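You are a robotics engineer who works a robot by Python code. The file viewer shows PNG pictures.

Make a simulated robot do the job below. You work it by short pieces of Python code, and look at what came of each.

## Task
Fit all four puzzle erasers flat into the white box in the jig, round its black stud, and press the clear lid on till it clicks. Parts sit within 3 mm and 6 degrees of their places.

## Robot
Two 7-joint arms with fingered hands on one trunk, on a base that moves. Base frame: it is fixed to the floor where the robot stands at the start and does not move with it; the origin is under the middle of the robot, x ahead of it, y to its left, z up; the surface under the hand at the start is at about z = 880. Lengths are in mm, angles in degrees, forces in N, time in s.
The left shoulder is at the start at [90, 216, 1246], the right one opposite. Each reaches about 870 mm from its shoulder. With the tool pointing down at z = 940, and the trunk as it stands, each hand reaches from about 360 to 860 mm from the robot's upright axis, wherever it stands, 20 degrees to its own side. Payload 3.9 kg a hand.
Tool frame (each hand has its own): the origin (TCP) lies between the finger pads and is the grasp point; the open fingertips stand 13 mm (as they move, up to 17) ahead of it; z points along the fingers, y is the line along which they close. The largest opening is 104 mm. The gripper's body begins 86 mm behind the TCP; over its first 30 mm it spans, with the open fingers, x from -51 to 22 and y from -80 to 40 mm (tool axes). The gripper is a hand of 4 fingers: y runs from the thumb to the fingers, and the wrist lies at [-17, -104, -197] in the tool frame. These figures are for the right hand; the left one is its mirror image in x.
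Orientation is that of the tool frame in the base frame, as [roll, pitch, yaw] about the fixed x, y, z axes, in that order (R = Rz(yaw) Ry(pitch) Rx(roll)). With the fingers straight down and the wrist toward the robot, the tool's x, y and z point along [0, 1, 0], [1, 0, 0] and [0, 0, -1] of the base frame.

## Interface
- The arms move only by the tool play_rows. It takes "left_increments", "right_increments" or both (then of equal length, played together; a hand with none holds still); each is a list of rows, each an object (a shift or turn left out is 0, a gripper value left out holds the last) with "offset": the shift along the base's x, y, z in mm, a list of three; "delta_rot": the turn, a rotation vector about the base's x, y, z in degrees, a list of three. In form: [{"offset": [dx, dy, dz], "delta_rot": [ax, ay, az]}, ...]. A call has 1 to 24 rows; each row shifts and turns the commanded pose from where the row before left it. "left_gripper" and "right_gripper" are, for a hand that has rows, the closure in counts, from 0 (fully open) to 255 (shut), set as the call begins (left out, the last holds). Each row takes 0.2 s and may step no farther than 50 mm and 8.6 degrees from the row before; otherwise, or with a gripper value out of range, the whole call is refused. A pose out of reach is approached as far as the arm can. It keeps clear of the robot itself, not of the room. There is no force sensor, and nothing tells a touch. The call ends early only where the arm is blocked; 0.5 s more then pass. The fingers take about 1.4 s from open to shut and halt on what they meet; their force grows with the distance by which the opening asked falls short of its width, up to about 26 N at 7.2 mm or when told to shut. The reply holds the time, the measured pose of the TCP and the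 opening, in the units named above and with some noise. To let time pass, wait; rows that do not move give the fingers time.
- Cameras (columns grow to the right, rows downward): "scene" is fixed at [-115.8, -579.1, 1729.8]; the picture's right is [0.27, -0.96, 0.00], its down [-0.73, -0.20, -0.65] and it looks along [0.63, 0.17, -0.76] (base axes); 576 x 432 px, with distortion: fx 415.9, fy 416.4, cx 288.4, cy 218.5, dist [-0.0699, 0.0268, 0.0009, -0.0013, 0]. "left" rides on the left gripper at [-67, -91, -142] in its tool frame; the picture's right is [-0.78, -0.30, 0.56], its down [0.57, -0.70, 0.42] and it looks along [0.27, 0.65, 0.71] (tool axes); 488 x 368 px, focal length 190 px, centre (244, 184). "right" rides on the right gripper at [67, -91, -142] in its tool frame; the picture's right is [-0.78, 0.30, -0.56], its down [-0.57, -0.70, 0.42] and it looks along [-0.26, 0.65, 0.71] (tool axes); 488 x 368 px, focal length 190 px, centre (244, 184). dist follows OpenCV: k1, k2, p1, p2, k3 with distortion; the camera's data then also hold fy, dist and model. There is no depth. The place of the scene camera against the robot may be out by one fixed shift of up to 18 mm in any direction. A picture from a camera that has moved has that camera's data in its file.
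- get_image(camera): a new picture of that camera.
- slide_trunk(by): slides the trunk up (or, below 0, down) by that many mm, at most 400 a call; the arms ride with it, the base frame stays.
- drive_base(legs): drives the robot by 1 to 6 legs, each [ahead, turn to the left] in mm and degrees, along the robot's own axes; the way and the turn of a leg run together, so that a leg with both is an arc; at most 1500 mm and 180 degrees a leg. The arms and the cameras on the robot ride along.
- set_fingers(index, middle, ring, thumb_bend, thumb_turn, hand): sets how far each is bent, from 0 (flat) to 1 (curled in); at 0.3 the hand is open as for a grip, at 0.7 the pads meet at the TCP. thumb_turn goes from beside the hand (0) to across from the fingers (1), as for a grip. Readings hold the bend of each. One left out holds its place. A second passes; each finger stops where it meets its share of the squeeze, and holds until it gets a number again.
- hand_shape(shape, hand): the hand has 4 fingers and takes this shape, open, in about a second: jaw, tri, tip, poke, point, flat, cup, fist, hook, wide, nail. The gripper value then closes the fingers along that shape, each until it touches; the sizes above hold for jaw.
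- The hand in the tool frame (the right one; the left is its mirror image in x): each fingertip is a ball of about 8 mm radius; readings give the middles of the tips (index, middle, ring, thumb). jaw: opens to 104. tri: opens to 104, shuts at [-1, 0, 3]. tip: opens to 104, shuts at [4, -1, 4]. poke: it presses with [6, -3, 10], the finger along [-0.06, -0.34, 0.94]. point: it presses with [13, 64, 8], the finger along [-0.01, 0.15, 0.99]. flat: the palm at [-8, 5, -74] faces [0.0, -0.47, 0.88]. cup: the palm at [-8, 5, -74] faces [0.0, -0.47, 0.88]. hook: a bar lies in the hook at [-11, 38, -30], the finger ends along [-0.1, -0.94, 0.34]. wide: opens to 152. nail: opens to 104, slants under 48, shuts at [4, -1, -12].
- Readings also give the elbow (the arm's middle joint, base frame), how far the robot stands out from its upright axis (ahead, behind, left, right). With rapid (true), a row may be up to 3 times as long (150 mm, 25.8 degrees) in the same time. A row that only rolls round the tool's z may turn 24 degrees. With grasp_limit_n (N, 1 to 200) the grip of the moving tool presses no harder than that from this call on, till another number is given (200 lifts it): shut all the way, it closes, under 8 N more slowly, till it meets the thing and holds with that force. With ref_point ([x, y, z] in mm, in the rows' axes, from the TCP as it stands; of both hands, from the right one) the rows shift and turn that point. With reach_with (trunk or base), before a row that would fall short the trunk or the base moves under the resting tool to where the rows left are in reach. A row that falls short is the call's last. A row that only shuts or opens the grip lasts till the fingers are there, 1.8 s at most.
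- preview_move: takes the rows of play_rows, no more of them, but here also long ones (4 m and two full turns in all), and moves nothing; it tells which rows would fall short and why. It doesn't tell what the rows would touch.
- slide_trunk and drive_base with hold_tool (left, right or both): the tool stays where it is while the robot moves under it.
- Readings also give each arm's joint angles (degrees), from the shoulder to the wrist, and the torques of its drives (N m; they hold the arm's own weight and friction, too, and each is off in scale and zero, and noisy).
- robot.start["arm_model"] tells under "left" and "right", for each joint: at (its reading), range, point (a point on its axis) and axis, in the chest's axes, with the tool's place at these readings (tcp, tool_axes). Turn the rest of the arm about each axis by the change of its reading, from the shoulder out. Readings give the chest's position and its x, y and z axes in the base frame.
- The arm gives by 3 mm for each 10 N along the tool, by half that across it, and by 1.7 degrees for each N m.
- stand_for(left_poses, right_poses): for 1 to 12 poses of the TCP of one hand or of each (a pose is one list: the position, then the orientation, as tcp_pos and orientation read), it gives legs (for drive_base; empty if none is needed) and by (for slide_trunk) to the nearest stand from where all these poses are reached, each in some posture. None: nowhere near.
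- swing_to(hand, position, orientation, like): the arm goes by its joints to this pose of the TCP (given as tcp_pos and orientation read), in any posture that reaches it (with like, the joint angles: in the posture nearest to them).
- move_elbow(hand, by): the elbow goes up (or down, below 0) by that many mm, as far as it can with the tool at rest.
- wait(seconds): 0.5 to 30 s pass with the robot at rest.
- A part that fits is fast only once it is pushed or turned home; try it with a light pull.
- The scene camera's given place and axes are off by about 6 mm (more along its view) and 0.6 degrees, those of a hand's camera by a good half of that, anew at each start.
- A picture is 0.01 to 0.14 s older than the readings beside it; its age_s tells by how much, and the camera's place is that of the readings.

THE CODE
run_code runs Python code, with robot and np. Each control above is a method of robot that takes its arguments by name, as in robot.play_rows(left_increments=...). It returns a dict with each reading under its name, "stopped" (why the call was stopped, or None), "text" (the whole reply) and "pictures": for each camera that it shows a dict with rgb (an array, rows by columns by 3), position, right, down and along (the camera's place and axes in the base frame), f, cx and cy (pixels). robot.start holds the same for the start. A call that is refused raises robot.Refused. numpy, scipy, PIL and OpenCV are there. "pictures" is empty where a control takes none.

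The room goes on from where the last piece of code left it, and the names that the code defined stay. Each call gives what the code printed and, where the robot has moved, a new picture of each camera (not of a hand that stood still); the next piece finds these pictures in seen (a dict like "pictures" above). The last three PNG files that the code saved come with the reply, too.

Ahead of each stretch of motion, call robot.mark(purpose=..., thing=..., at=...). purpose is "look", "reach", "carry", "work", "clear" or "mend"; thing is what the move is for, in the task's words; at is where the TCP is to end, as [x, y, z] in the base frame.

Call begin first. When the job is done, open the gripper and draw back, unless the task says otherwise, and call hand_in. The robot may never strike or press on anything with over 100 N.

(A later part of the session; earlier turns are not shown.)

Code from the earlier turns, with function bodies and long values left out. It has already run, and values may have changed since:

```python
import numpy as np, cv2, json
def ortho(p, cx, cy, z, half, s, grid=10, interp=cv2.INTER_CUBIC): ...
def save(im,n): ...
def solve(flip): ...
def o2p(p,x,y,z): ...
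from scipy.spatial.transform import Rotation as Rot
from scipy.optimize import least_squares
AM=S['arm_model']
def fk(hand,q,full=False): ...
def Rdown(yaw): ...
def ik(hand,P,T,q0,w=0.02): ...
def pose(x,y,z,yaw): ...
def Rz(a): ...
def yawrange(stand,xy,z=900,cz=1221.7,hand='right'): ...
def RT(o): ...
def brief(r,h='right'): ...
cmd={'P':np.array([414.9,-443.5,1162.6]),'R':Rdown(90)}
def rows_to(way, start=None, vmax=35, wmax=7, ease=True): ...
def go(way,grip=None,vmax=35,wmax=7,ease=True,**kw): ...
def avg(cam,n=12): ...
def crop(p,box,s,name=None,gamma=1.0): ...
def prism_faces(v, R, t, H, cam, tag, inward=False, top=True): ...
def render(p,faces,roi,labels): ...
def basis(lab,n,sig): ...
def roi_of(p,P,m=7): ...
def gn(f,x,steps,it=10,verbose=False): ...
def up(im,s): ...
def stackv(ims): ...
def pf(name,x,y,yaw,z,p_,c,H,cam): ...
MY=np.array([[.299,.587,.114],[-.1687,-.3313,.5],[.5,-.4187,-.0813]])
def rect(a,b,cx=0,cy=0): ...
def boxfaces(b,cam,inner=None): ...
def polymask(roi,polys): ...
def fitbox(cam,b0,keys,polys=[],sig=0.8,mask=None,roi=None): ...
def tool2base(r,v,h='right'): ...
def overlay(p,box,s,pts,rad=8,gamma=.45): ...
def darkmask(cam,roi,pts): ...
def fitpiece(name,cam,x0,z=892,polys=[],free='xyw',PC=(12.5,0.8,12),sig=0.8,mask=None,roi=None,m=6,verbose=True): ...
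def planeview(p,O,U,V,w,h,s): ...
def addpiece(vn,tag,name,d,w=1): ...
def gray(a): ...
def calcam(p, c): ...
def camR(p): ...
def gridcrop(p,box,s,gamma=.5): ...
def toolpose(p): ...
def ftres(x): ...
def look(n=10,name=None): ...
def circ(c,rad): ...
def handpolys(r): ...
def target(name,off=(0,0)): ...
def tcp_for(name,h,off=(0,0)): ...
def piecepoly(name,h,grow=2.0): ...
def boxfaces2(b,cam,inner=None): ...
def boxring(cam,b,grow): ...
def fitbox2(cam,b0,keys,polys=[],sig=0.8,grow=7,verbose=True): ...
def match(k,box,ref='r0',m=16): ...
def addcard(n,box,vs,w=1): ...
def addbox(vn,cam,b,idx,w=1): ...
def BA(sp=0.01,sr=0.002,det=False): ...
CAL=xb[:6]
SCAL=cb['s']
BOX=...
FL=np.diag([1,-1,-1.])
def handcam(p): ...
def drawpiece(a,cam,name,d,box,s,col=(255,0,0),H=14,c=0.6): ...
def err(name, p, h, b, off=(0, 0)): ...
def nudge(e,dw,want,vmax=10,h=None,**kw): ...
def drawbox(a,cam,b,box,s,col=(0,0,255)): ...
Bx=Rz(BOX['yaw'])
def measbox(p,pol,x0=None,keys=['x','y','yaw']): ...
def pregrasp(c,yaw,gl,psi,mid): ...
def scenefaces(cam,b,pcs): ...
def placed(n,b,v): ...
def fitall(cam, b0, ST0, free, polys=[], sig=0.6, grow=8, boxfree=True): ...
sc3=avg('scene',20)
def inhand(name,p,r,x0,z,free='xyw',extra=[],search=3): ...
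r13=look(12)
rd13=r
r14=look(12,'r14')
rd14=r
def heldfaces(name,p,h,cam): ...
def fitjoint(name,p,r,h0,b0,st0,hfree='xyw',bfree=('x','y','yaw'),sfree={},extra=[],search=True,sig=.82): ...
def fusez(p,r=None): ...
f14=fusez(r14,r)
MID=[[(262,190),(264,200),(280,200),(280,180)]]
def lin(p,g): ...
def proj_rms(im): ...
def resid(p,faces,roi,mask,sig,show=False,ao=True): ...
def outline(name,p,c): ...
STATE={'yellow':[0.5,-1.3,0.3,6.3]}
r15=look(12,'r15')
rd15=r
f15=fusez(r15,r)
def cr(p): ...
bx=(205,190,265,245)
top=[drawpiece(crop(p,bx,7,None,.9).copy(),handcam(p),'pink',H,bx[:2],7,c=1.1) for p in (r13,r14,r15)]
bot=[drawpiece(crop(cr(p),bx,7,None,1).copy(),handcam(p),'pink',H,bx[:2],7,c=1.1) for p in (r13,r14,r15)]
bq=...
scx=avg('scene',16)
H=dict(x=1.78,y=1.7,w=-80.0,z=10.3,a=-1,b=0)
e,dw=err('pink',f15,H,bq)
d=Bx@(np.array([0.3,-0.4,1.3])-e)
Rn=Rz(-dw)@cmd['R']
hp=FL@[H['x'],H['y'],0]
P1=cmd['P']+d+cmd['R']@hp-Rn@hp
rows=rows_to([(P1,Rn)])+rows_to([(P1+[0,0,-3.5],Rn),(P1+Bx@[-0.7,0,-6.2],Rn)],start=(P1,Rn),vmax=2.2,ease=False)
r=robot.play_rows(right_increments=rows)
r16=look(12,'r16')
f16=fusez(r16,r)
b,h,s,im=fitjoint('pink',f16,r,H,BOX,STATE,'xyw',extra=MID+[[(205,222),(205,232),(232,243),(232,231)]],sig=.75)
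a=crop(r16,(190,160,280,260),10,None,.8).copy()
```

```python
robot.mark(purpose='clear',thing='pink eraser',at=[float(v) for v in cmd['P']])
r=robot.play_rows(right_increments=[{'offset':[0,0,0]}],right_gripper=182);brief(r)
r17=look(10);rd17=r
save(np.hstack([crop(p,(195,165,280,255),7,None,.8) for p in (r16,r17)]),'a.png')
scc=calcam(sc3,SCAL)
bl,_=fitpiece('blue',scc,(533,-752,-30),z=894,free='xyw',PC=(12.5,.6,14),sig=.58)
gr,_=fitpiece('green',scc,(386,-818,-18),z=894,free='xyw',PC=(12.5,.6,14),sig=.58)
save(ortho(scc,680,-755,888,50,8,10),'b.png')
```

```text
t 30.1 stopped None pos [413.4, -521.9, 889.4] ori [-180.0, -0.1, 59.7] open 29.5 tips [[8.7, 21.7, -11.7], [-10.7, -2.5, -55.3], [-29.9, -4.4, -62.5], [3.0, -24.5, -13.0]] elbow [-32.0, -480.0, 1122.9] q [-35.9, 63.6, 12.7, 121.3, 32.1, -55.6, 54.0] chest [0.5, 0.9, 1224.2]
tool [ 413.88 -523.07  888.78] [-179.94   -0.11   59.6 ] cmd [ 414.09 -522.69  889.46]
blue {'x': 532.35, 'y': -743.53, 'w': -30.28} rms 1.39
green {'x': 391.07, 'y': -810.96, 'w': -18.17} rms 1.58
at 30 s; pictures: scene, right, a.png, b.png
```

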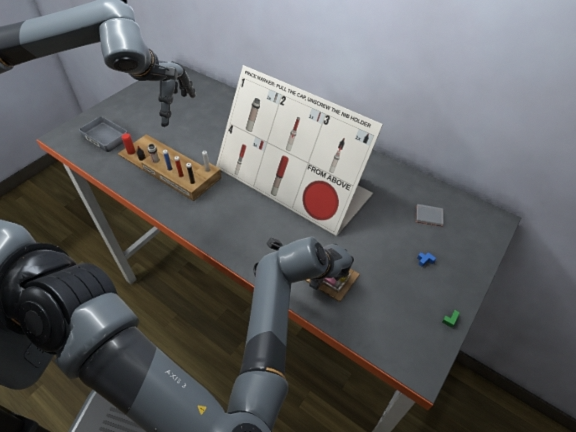

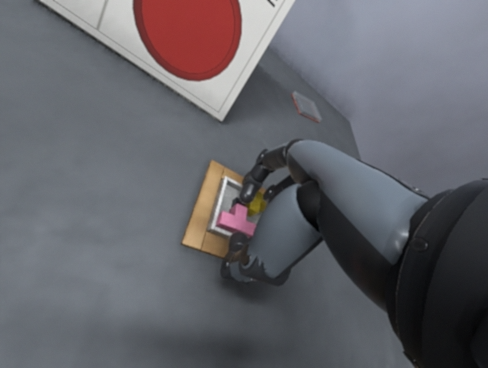

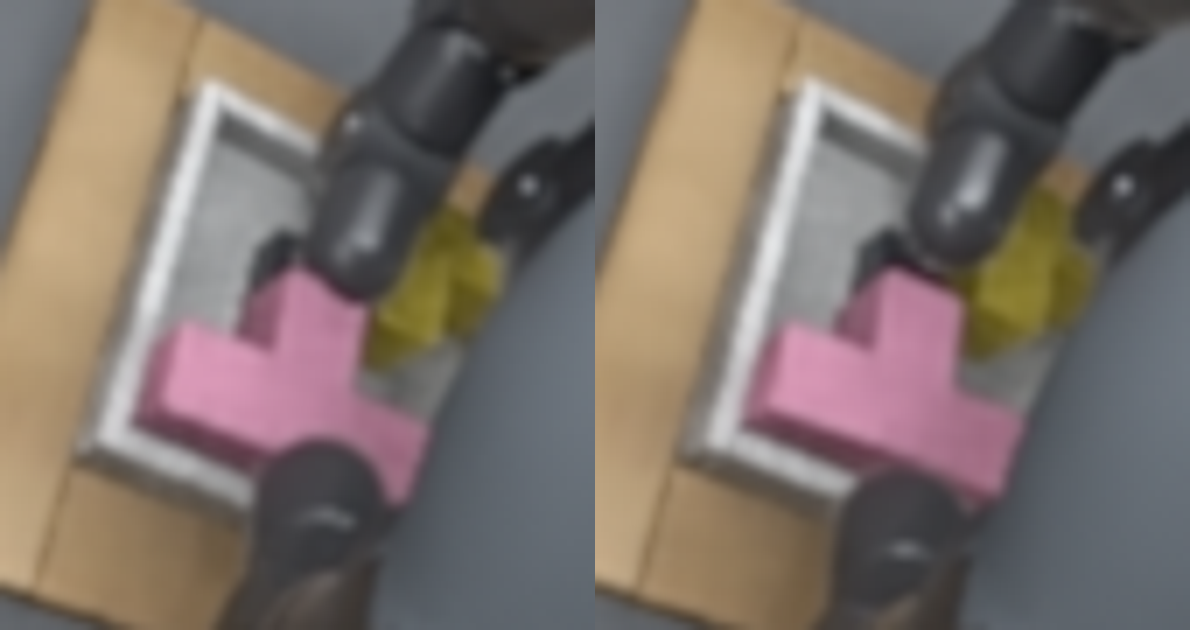

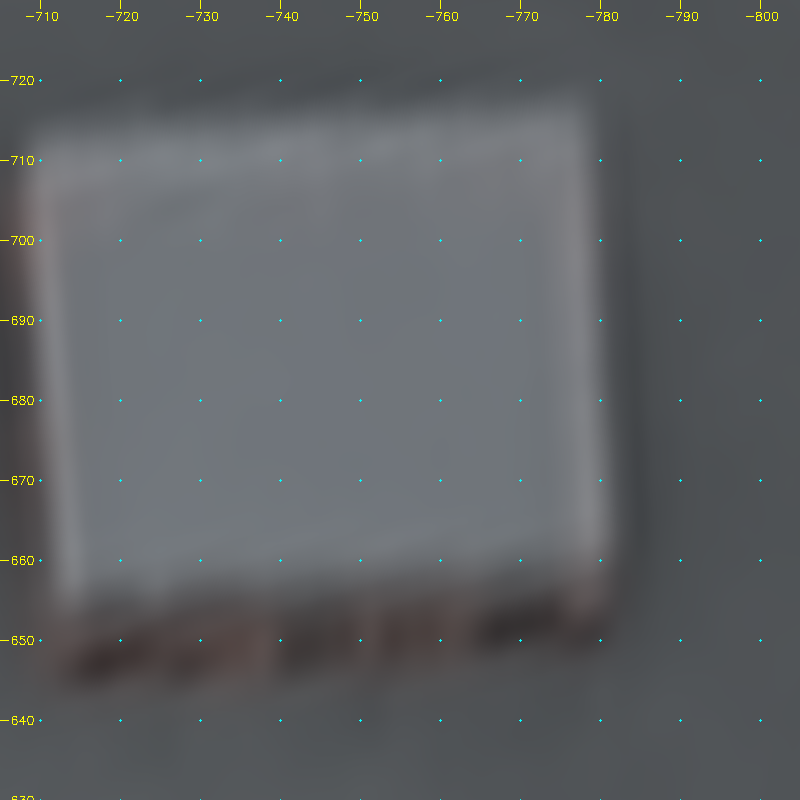

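```python
rg=np.array(AM['right']['range'],float)
def ikm(stand,P,psi,cz,seeds):
    bx,by,h=stand;Pc=Rz(-h)@(np.array(P,float)-[bx,by,cz]);T=Rdown(psi-h);best=None
    lo=rg[:,0]+6;hi=rg[:,1]-6;lo[3]=28
    for q0 in seeds:
        def f(q):
            p,t=fk('right',q);return np.r_[p-Pc,np.degrees(Rot.from_matrix(t@T.T).as_rotvec())*3,0.003*(q-q0)]
        s=least_squares(f,np.clip(q0,lo+1,hi-1),bounds=(lo,hi),max_nfev=30);e=np.linalg.norm(s.fun[:6])
        if best is None or e<best[0]:best=(e,s.x)
        if e<1:break
    return best
seeds=[np.array([-10,55,0,110,20,-90,80.]),np.array([20,60,10,70,100,-80,-60.]),np.array([30,80,0,70,130,-95,-130.])]
tasks={'blue':((532,-745,884),51),'boxb':((415,-545,890),-29),'green':((391,-811,884),63),'boxg':((435,-515,890),241),'lid90':((686,-745,893),90),'lid0':((686,-745,893),0),'box70':((423,-533,900),66),'box-20':((423,-533,900),-24),'box160':((423,-533,900),156)}
for st in [(0,0,0),(120,0,0),(170,0,0),(220,0,0),(140,-60,0),(90,-130,0),(60,-200,0),(100,-170,-10),(40,-240,-20)]:
    for cz in (1222,1150):
        print(st,cz,{k:int(round(ikm(st,P,psi,cz,seeds)[0])) for k,(P,psi) in tasks.items()})
```

```text
(0, 0, 0) 1222 {'blue': 0, 'boxb': 0, 'green': 0, 'boxg': 0, 'lid90': 72, 'lid0': 63, 'box70': 0, 'box-20': 0, 'box160': 0}
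(0, 0, 0) 1150 {'blue': 0, 'boxb': 0, 'green': 0, 'boxg': 0, 'lid90': 62, 'lid0': 53, 'box70': 0, 'box-20': 0, 'box160': 0}
(120, 0, 0) 1222 {'blue': 0, 'boxb': 0, 'green': 0, 'boxg': 0, 'lid90': 20, 'lid0': 0, 'box70': 0, 'box-20': 0, 'box160': 0}
(120, 0, 0) 1150 {'blue': 0, 'boxb': 0, 'green': 0, 'boxg': 0, 'lid90': 13, 'lid0': 0, 'box70': 0, 'box-20': 0, 'box160': 0}
(170, 0, 0) 1222 {'blue': 0, 'boxb': 0, 'green': 0, 'boxg': 0, 'lid90': 3, 'lid0': 0, 'box70': 0, 'box-20': 0, 'box160': 0}
(170, 0, 0) 1150 {'blue': 0, 'boxb': 0, 'green': 0, 'boxg': 0, 'lid90': 0, 'lid0': 0, 'box70': 11, 'box-20': 9, 'box160': 0}
(220, 0, 0) 1222 {'blue': 0, 'boxb': 0, 'green': 0, 'boxg': 0, 'lid90': 0, 'lid0': 0, 'box70': 7, 'box-20': 0, 'box160': 0}
(220, 0, 0) 1150 {'blue': 0, 'boxb': 20, 'green': 0, 'boxg': 0, 'lid90': 0, 'lid0': 0, 'box70': 23, 'box-20': 30, 'box160': 0}
(140, -60, 0) 1222 {'blue': 0, 'boxb': 0, 'green': 0, 'boxg': 0, 'lid90': 0, 'lid0': 0, 'box70': 21, 'box-20': 4, 'box160': 0}
(140, -60, 0) 1150 {'blue': 0, 'boxb': 13, 'green': 0, 'boxg': 0, 'lid90': 0, 'lid0': 0, 'box70': 41, 'box-20': 20, 'box160': 0}
(90, -130, 0) 1222 {'blue': 0, 'boxb': 7, 'green': 0, 'boxg': 0, 'lid90': 0, 'lid0': 0, 'box70': 25, 'box-20': 7, 'box160': 0}
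(90, -130, 0) 1150 {'blue': 0, 'boxb': 17, 'green': 0, 'boxg': 0, 'lid90': 0, 'lid0': 0, 'box70': 38, 'box-20': 24, 'box160': 0}
(60, -200, 0) 1222 {'blue': 0, 'boxb': 8, 'green': 0, 'boxg': 0, 'lid90': 0, 'lid0': 0, 'box70': 22, 'box-20': 13, 'box160': 0}
(60, -200, 0) 1150 {'blue': 0, 'boxb': 28, 'green': 0, 'boxg': 0, 'lid90': 0, 'lid0': 0, 'box70': 39, 'box-20': 35, 'box160': 0}
(100, -170, -10) 1222 {'blue': 0, 'boxb': 12, 'green': 0, 'boxg': 0, 'lid90': 0, 'lid0': 0, 'box70': 18, 'box-20': 16, 'box160': 0}
(100, -170, -10) 1150 {'blue': 0, 'boxb': 31, 'green': 0, 'boxg': 0, 'lid90': 0, 'lid0': 0, 'box70': 35, 'box-20': 29, 'box160': 0}
(40, -240, -20) 1222 {'blue': 0, 'boxb': 18, 'green': 0, 'boxg': 0, 'lid90': 0, 'lid0': 10, 'box70': 0, 'box-20': 24, 'box160': 0}
(40, -240, -20) 1150 {'blue': 0, 'boxb': 23, 'green': 0, 'boxg': 0, 'lid90': 0, 'lid0': 2, 'box70': 0, 'box-20': 30, 'box160': 0}
at 30 s; pictures: none, as the robot has not moved
```

```python
psi=50.7;xy=pregrasp((532.35,-743.5),-30.3,(0,0),psi,(5.2,-1.3));print(xy)
way=[(cmd['P']+[0,0,22],cmd['R']),((440,-580,928),Rdown(57)),((xy[0]-12,xy[1]+25,925),Rdown(psi)),((*xy,912),Rdown(psi))]
pv_=robot.preview_move(right_increments=rows_to(way+[((*xy,883),Rdown(psi))]));print(pv_['text'])
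if 'every row is in reach' in pv_['text']:
    robot.mark(purpose='reach',thing='blue eraser',at=[float(xy[0]),float(xy[1]),883.2])
    r=go(way[:1],vmax=11,ease=False) if False else None
    rows=rows_to(way[:1],vmax=11,ease=False)
    r=robot.play_rows(right_increments=rows+rows_to(way[1:2],start=way[0],ease=False));cmd['P']=np.array(way[1][0],float);cmd['R']=way[1][1]
    r=go(way[2:],grip=138)
    r18=look(12,'r18');rd18=r;f18=fusez(r18,r)
    d,im=fitpiece('blue',calcam(f18,CAL),(532.3,-743.5,-30.3),z=894,polys=handpolys(r),PC=(12.5,.5,14));save(up(im,5),'b.png')
    sc4=avg('scene',20);scc=calcam(sc4,SCAL);crop(sc4,(300,245,365,305),14,'a.png',.7)
```

```text
[ 530.06241173 -748.34736422]
every row is in reach
right fingertips at the last pose, as now bent (base frame): [[553.0, -755.0, 895.0], [521.0, -754.0, 938.0], [507.0, -768.0, 946.0], [512.0, -731.0, 896.0]]
t 33.5 stopped None pos [529.5, -749.6, 913.2] ori [-179.9, 0.2, 50.6] open 47.0 tips [[9.3, 31.1, -11.6], [-11.5, -3.5, -45.7], [-29.3, -6.5, -54.2], [0.8, -32.2, -12.7]] elbow [153.7, -490.5, 1131.7] q [16.2, 70.6, -11.0, 58.6, 57.6, -50.4, 23.7] chest [0.4, -0.1, 1219.4]
tool [ 528.61 -749.44  912.68] [-179.85    0.35   50.41] cmd [ 530.06 -748.35  912.  ]
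blue {'x': 530.41, 'y': -744.19, 'w': -30.93} rms 1.15
at 33 s; pictures: scene, right, b.png, a.png
```

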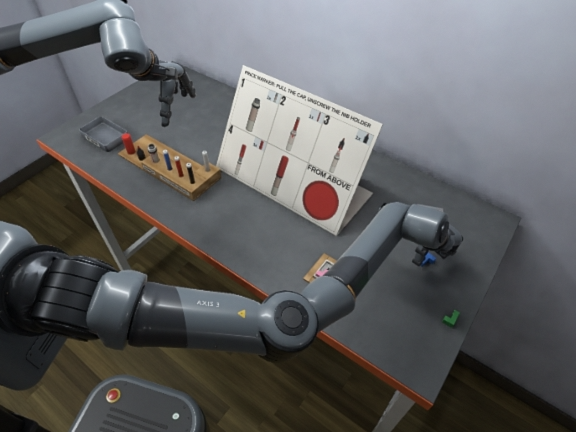

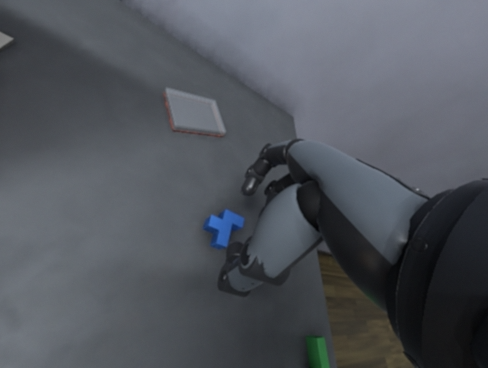

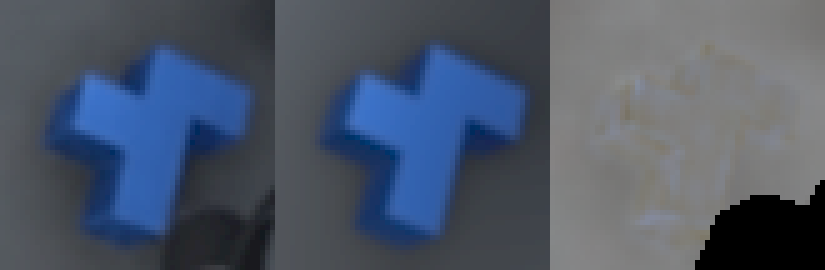

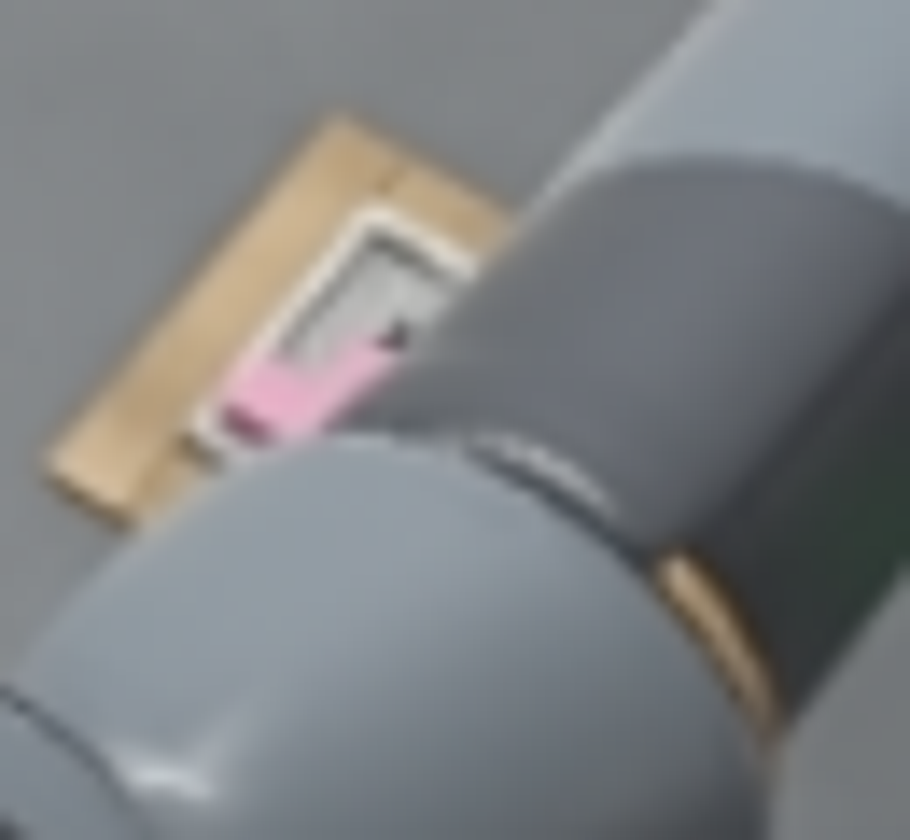

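```python
r=go([(np.array([cmd['P'][0]-0.5,cmd['P'][1]+0.4,882.9]),cmd['R'])],vmax=12)
r19=look(10,'r19');rd19=r
h19,im=inhand('blue',r19,r,(5.2,1.3,-81.3),10.8,search=2)
d,_=inhand('blue',r19,r,(h19['x'],h19['y'],h19['w']),10.8,'xywz',search=0)
crop(r18,(150,75,240,150),11,'a.png',.7);save(up(im,5),'b.png')
```

```text
t 34.7 stopped None pos [529.5, -747.4, 882.2] ori [-180.0, 0.3, 50.6] open 47.0 tips [[9.3, 31.1, -11.6], [-11.5, -3.5, -45.7], [-29.3, -6.5, -54.2], [0.8, -32.2, -12.7]] elbow [160.2, -485.1, 1120.3] q [17.2, 67.6, -12.6, 55.5, 55.9, -47.4, 23.2] chest [0.4, -0.1, 1219.4]
tool [ 530.63 -748.19  882.77] [179.95   0.24  50.55] cmd [ 529.56 -747.95  882.9 ]
blue {'x': 3.31, 'y': 1.29, 'w': -81.21} rms 1.18
blue {'x': 3.59, 'y': 1.78, 'w': -81.3, 'z': 11.51} rms 1.17
at 35 s; pictures: scene, right, a.png, b.png
```

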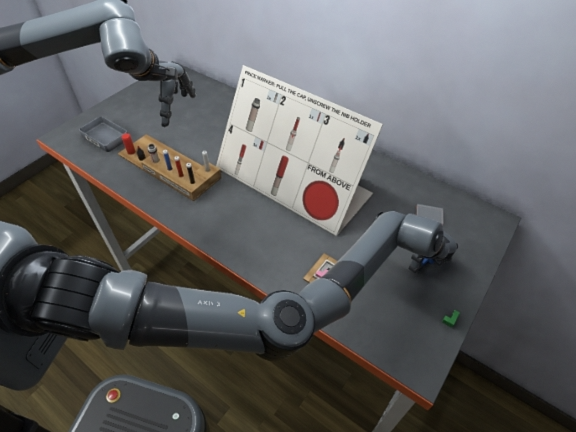

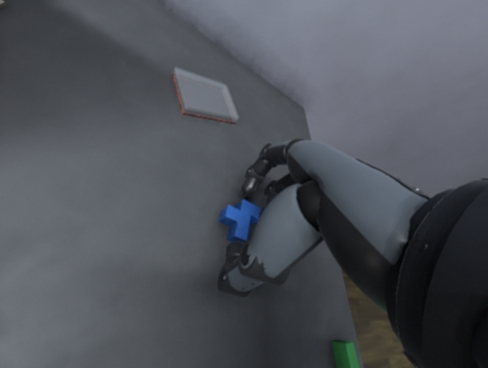

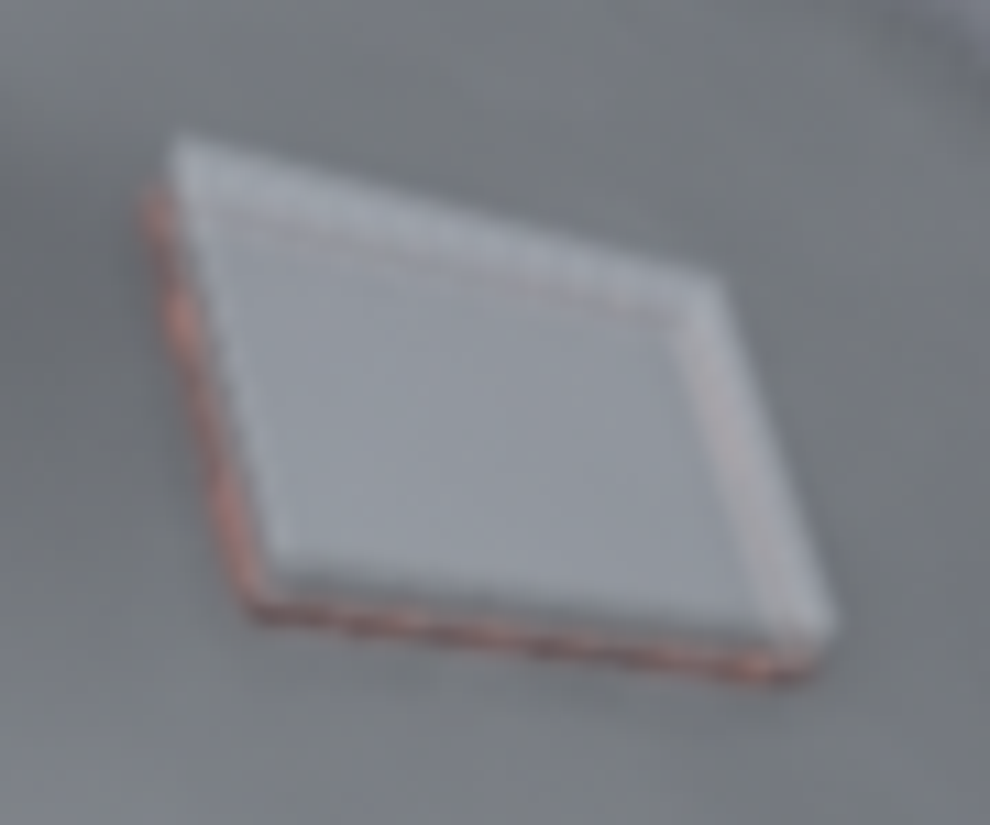

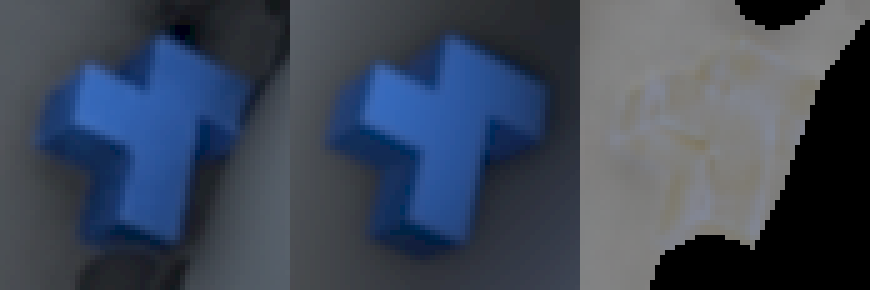

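```python
r=go([(cmd['P']+cmd['R']@[-1.8,0,-0.4],cmd['R'])])
r=robot.play_rows(right_increments=[{'offset':[0,0,0]}],right_gripper=255,grasp_limit_n=5);brief(r)
r20=look(10,'r20');rd20=r
h20,im=inhand('blue',r20,r,(5.2,1.3,-81.3),10.8,search=2)
d,_=inhand('blue',r20,r,(h20['x'],h20['y'],h20['w']),10.8,'xywzab',search=0)
robot.mark(purpose='carry',thing='blue eraser',at=[410,-542,892])
r=go([(cmd['P']+[0,0,32],cmd['R'])],vmax=8,ease=False)
r21=look(12);rd21=r
h21,im2=inhand('blue',r21,r,(h20['x'],h20['y'],h20['w']),10.5,search=1)
d,_=inhand('blue',r21,r,(h21['x'],h21['y'],h21['w']),10.5,'xywzab',search=0)
save(stackv([up(im,5),up(im2,5)]),'b.png')
save(np.hstack([drawpiece(crop(p,(205,185,275,255),9,None,.7).copy(),handcam(p),'blue',h20,(205,185),9) for p in (r20,r21)]),'a.png')
```

```text
t 35.2 stopped None pos [530.0, -749.9, 883.0] ori [-180.0, 0.2, 50.6] open 47.0 tips [[9.3, 31.1, -11.6], [-11.5, -3.5, -45.7], [-29.3, -6.5, -54.2], [0.8, -32.2, -12.7]] elbow [160.2, -485.1, 1120.3] q [17.4, 67.6, -12.5, 54.9, 56.4, -47.4, 22.6] chest [0.4, -0.2, 1219.4]
t 36.5 stopped None pos [530.0, -749.9, 883.3] ori [-180.0, 0.3, 50.6] open 32.5 tips [[9.0, 21.9, -11.9], [-11.5, -3.1, -49.6], [-30.2, -7.0, -57.7], [0.3, -26.4, -12.8]] elbow [160.2, -485.1, 1120.3] q [17.4, 67.6, -12.5, 54.9, 56.3, -47.4, 22.6] chest [0.4, -0.1, 1219.4]
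tool [ 528.09 -751.31  883.51] [179.95   0.29  50.46] cmd [ 528.42 -749.34  883.3 ]
blue {'x': 6.18, 'y': 1.48, 'w': -79.64} rms 0.98
blue {'x': 6.26, 'y': 1.68, 'w': -79.8, 'z': 11.23, 'a': -0.92, 'b': 0.65} rms 0.95
t 37.8 stopped None pos [527.4, -749.4, 915.3] ori [-180.0, 0.3, 50.6] open 31.8 tips [[9.0, 21.9, -11.9], [-10.5, -2.7, -55.2], [-30.2, -6.0, -61.9], [0.4, -25.0, -12.6]] elbow [154.3, -488.6, 1133.2] q [15.8, 70.6, -10.3, 59.0, 57.3, -50.7, 23.7] chest [0.3, -0.1, 1219.4]
tool [ 527.02 -750.56  913.76] [179.94   0.31  50.5 ] cmd [ 528.42 -749.34  915.3 ]
blue {'x': 6.12, 'y': 1.58, 'w': -79.04} rms 1.14
blue {'x': 6.43, 'y': 1.99, 'w': -79.38, 'z': 11.26, 'a': -1.32, 'b': 0.65} rms 1.11
at 38 s; pictures: scene, right, b.png, a.png
```

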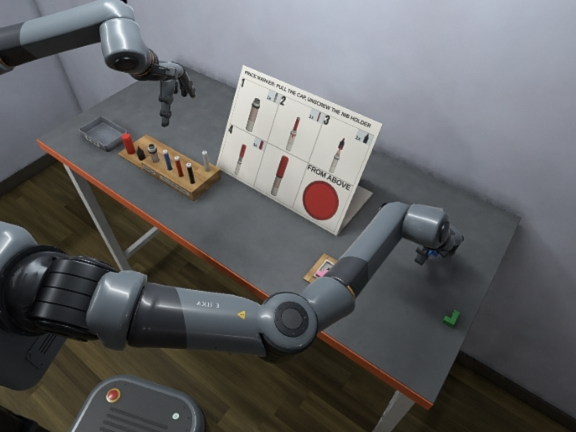

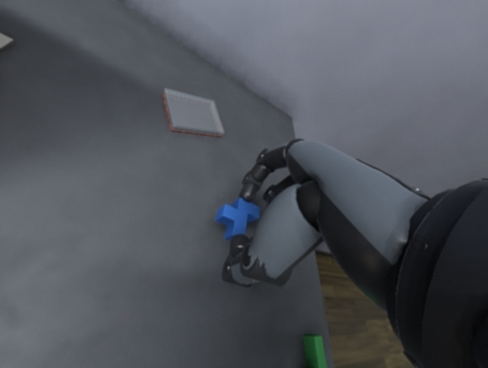

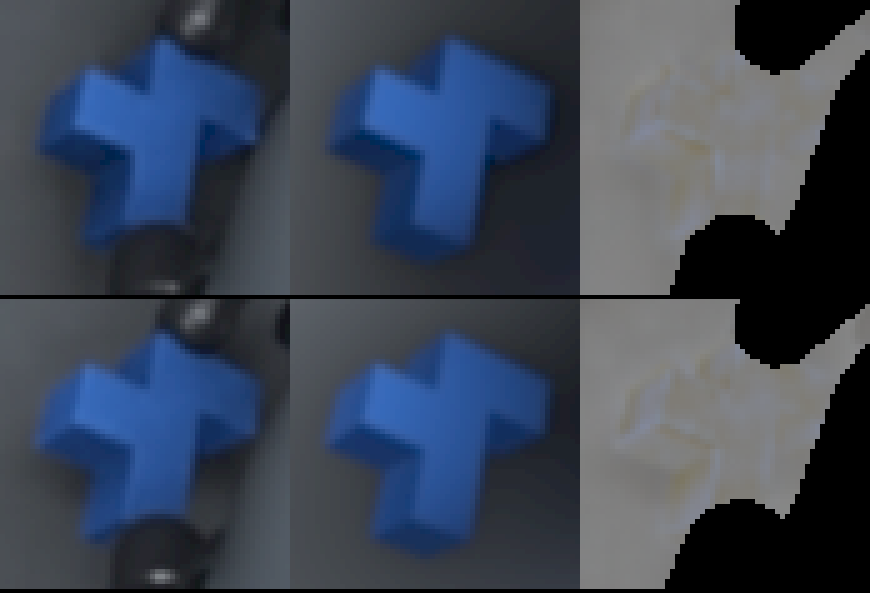

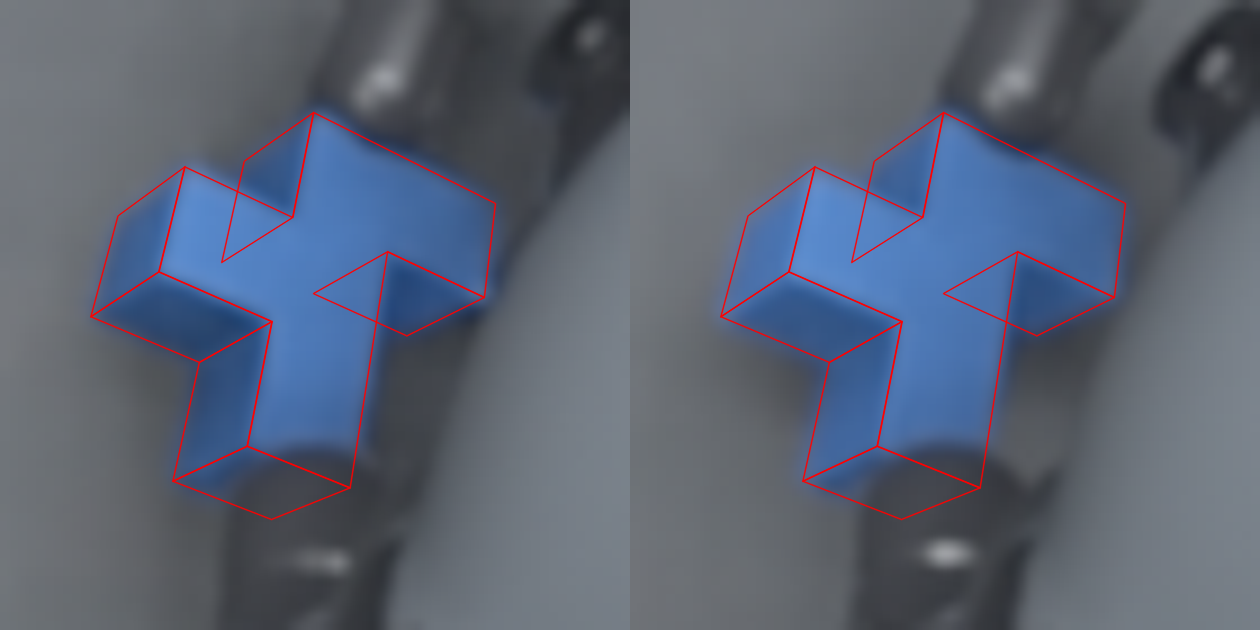

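```python
BOX.update(x=423.3,y=-532.6,yaw=-19.95)
H=dict(x=6.25,y=1.75,w=-79.2,z=10.8,a=0,b=0)
xy,psi=tcp_for('blue',H,(0,-0.5));print(xy,psi)
way=[((490,-690,930),Rdown(25)),((xy[0]+3,xy[1]-8,924),Rdown(psi+3)),((*xy,910),Rdown(psi))]
pv_=robot.preview_move(right_increments=rows_to(way+[((*xy,892),Rdown(psi))]));print(pv_['text'])
if 'every row is in reach' in pv_['text']:
    r=go(way,wmax=7.5)
    r22=look(14,'r22');rd22=r;f22=fusez(r22,r)
    crop(r22,(180,160,290,280),8,'a.png',.7)
```

```text
[ 406.72340526 -540.99575909] -30.75
every row is in reach
right fingertips at the last pose, as now bent (base frame): [[403.0, -565.0, 905.0], [399.0, -533.0, 948.0], [384.0, -521.0, 955.0], [419.0, -520.0, 906.0]]
t 40.6 stopped None pos [406.6, -541.6, 909.5] ori [179.8, -0.2, -30.9] open 31.3 tips [[9.0, 21.9, -11.9], [-10.5, -2.1, -55.8], [-29.5, -5.0, -62.4], [1.3, -25.8, -11.8]] elbow [100.3, -495.9, 1121.1] q [-0.2, 71.2, -12.3, 109.7, 44.5, -114.5, 139.3] chest [1.4, -0.2, 1221.6]
tool [ 407.83 -541.91  908.86] [179.8   -0.13 -30.81] cmd [ 406.72 -541.    910.  ]
at 41 s; pictures: scene, right, a.png
```

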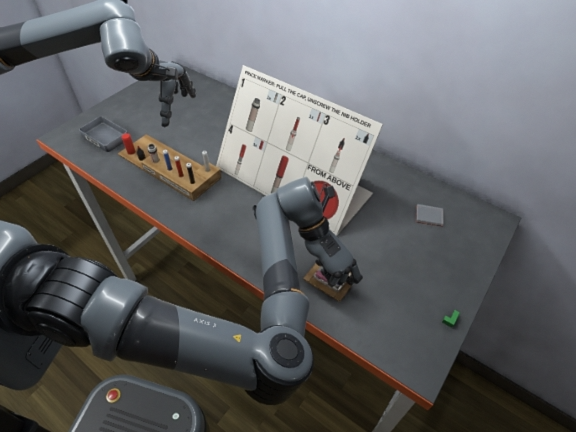

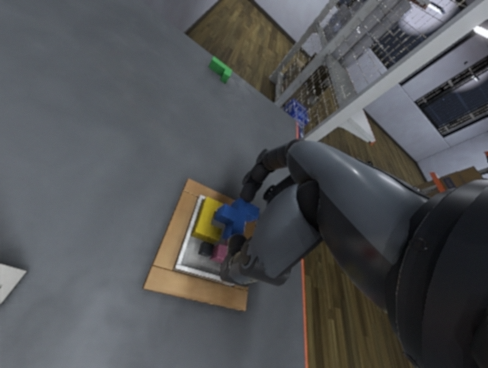

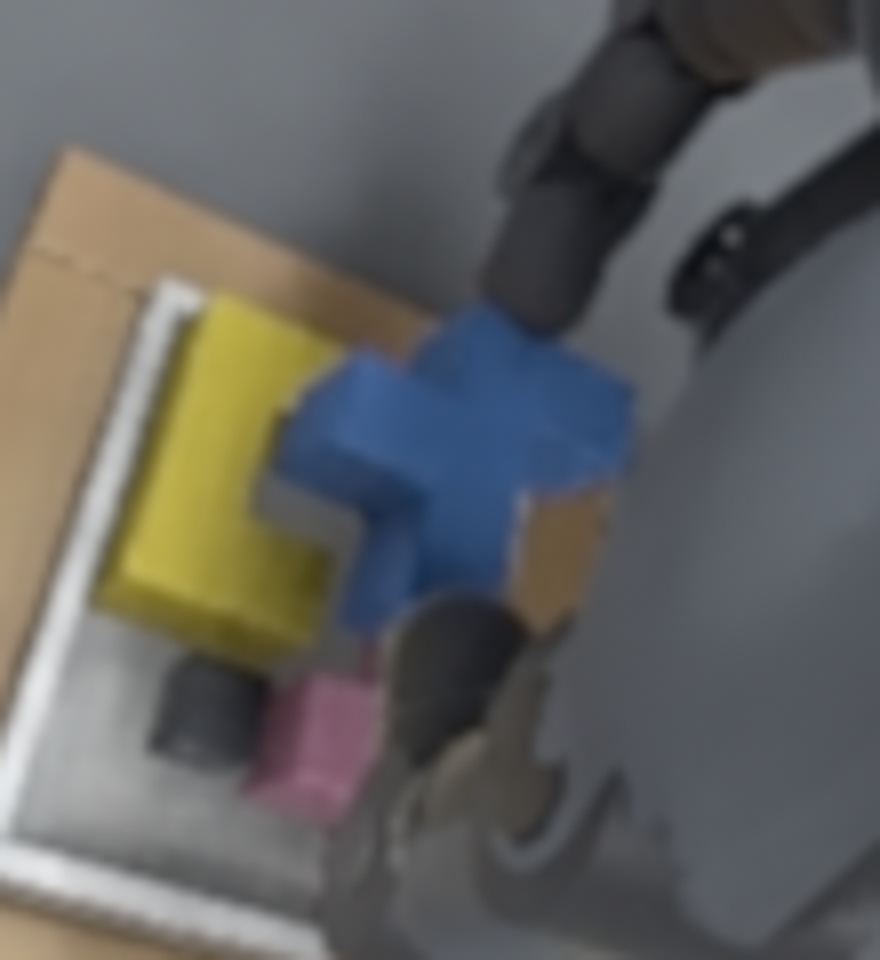

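```python
STATE={'yellow':[0.3,-1.0,0,6.3],'pink':[-0.3,0.3,0,6.3]}
TH=[[(228,238),(226,258),(219,268),(219,290),(260,290),(260,238)]]
b,h,s,im=fitjoint('blue',f22,r,H,BOX,STATE,'xyw',extra=TH,sig=.75)
b,h,s,im=fitjoint('blue',f22,r,h,b,STATE,'xyw',('x','y','yaw'),{'yellow':[0,1,2],'pink':[0,1]},extra=TH,sig=.75,search=False);err('blue',f22,h,b)
b2,h2,s2,im2=fitjoint('blue',f22,r,h,b,s,'xywab',('x','y','yaw','z'),{'yellow':[0,1,2,3],'pink':[0,1,3]},extra=TH,sig=.75,search=False);err('blue',f22,h2,b2)
save(stackv([up(im,4),up(im2,4)]),'b.png')
def drawall(p,f,name,h,b,s,box,sc,g=.7):
    a=crop(p,box,sc,None,g).copy();cam=calcam(f,CAL)
    drawbox(a,cam,b,box[:2],sc)
    for n in s: drawpiece(a,cam,n,placed(n,b,s[n]),box[:2],sc,(0,255,0),H=0.01,c=1.1)
    if name: drawpiece(a,handcam(p),name,h,box[:2],sc,c=1.1)
    return a
save(drawall(r22,f22,'blue',h,b,s,(170,185,270,290),9),'a.png')
```

```text
box {'x': 423.46, 'y': -533.26, 'yaw': -20.09} held {'x': 7.3, 'y': 1.93, 'w': -80.0} {} rms 4.24
box {'x': 423.6, 'y': -533.37, 'yaw': -19.74} held {'x': 7.09, 'y': 1.85, 'w': -79.75} {'yellow': [-0.93, -0.89, -1.23, 6.3, 0.0, 0.0], 'pink': [-0.27, 0.13, 0.0, 6.3, 0.0, 0.0]} rms 3.82
top [ 1.6  -0.37 29.95] bottom [ 1.62 -0.42 15.95] dyaw -0.82
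box {'x': 423.83, 'y': -533.3, 'yaw': -19.72, 'z': 890.97} held {'x': 6.58, 'y': 2.17, 'w': -79.12, 'a': 2.26, 'b': -3.62} {'yellow': [-0.37, 0.19, -1.53, 8.36, 0.0, 0.0], 'pink': [1.17, 0.77, 0.0, 8.56, 0.0, 0.0]} rms 3.78
top [ 0.96 -0.1  29.28] bottom [ 1.53 -1.04 15.32] dyaw -0.21
at 41 s; pictures: b.png, a.png
```

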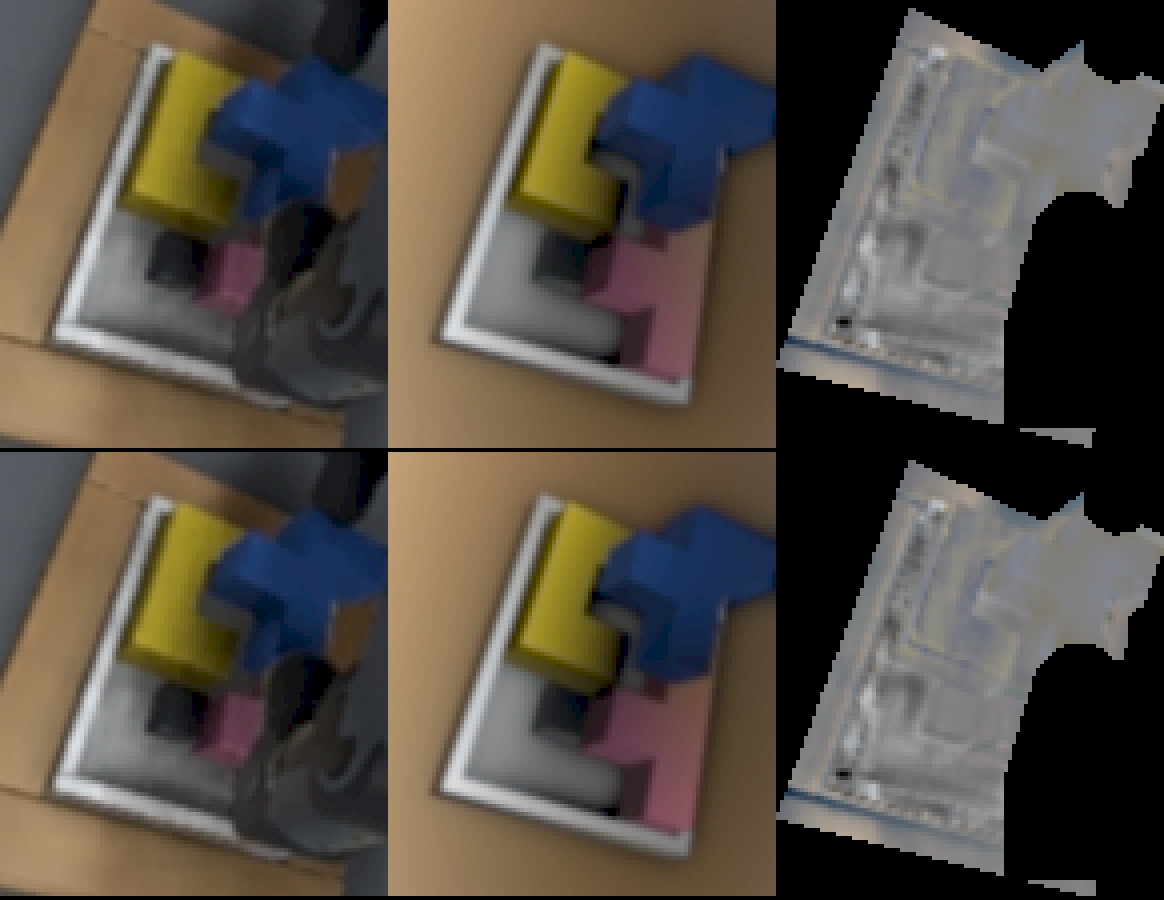

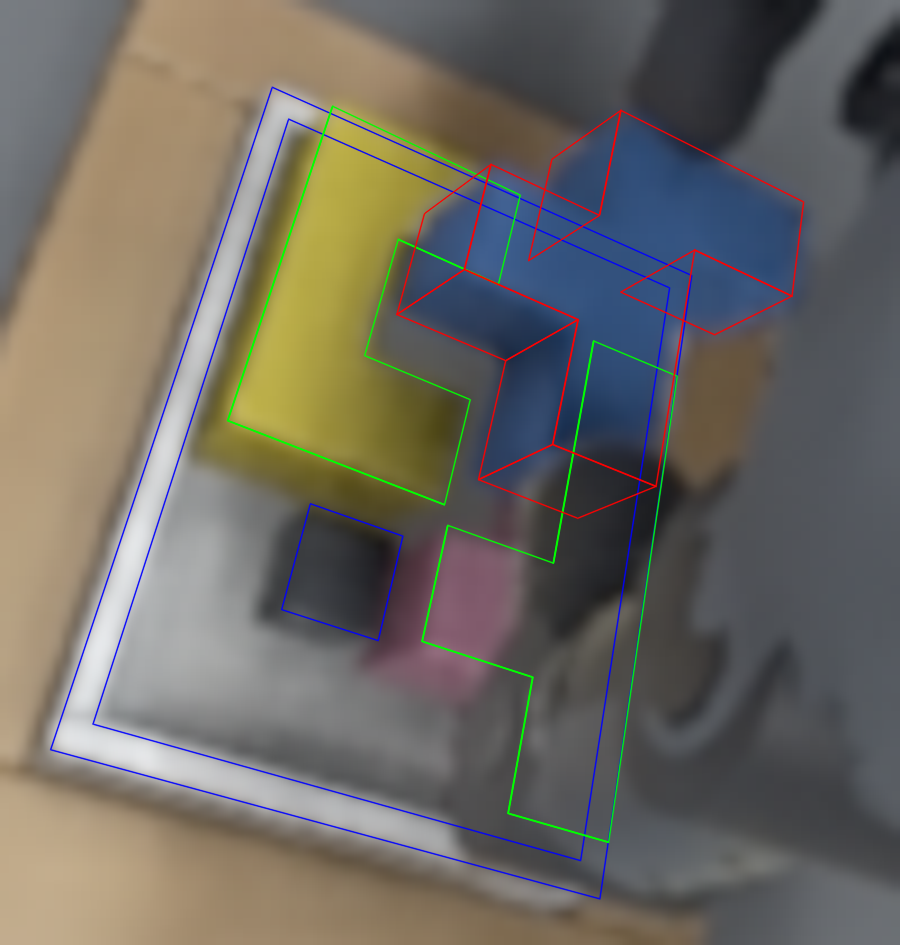

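```python
STATE={'yellow':[-0.45,-0.4,-1,7.5],'pink':[0.2,0.3,0,7.5]}
BOX.update(dep=6.8)
f17={**r17,'position':r17['position']+[0,0,0.5]}
bq,_,sq,imq=fitjoint(None,f17,rd17,{},BOX,STATE,'',('x','y','yaw'),{},extra=MID,sig=.75)
bq,_,sq,imq=fitjoint(None,f17,rd17,{},bq,STATE,'',('x','y','yaw'),{'pink':[0,1,2]},extra=MID,sig=.75,search=False)
b,h,s,im=fitjoint('blue',f22,rd22,h,b,STATE,'xyw',('x','y','yaw'),{'yellow':[0,1,2],'pink':[0,1]},extra=TH,sig=.75,search=False)
H=dict(x=6.85,y=1.85,w=-79.8,z=10.8,a=0,b=0)
e,dw=err('blue',f22,H,b)
r=nudge(e,dw+0.3,(-0.1,-0.3,9.5),vmax=5)
r23=look(14,'r23');rd23=r;f23=fusez(r23,r)
b,h,s,im=fitjoint('blue',f23,r,H,BOX,STATE,'xyw',extra=TH,sig=.75)
b,h,s,im=fitjoint('blue',f23,r,h,b,STATE,'xyw',('x','y','yaw'),{'yellow':[0,1,2],'pink':[0,1]},extra=TH,sig=.75,search=False);err('blue',f23,h,b)
save(stackv([up(imq,4),up(im,4)]),'b.png');save(drawall(r23,f23,'blue',h,b,s,(175,180,275,285),9),'a.png')
```

```text
box {'x': 422.92, 'y': -533.77, 'yaw': -20.05} held {} {} rms 4.01
box {'x': 422.86, 'y': -533.81, 'yaw': -20.11} held {} {'pink': [0.79, 0.73, 1.64, 7.5, 0.0, 0.0]} rms 3.78
box {'x': 423.62, 'y': -533.38, 'yaw': -19.77} held {'x': 7.14, 'y': 1.83, 'w': -79.91} {'yellow': [-0.56, -0.37, -1.03, 7.5, 0.0, 0.0], 'pink': [0.22, 0.38, 0.0, 7.5, 0.0, 0.0]} rms 3.8
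top [ 1.34 -0.33 29.95] bottom [ 1.36 -0.38 15.95] dyaw -0.84
t 41.4 stopped None pos [405.5, -540.9, 903.3] ori [179.7, -0.2, -30.2] open 31.6 tips [[9.0, 21.9, -11.9], [-10.5, -2.1, -55.8], [-29.5, -5.0, -62.4], [1.0, -24.5, -13.1]] elbow [95.7, -499.9, 1137.2] q [-0.1, 74.4, -15.2, 110.1, 47.3, -111.5, 141.2] chest [0.9, 0.1, 1222.1]
tool [ 406.71 -541.3   903.19] [179.87  -0.1  -30.2 ] cmd [ 405.36 -540.48  903.55]
box {'x': 423.95, 'y': -532.97, 'yaw': -19.94} held {'x': 7.08, 'y': 1.32, 'w': -77.98} {} rms 4.16
box {'x': 423.95, 'y': -532.97, 'yaw': -19.94} held {'x': 7.08, 'y': 1.32, 'w': -77.98} {'yellow': [-0.45, -0.4, -1.0, 7.5, 0.0, 0.0], 'pink': [0.2, 0.3, 0.0, 7.5, 0.0, 0.0]} rms 4.18
top [ 0.08 -1.14 23.88] bottom [ 0.1  -1.18  9.88] dyaw 1.76
at 41 s; pictures: scene, right, b.png, a.png
```

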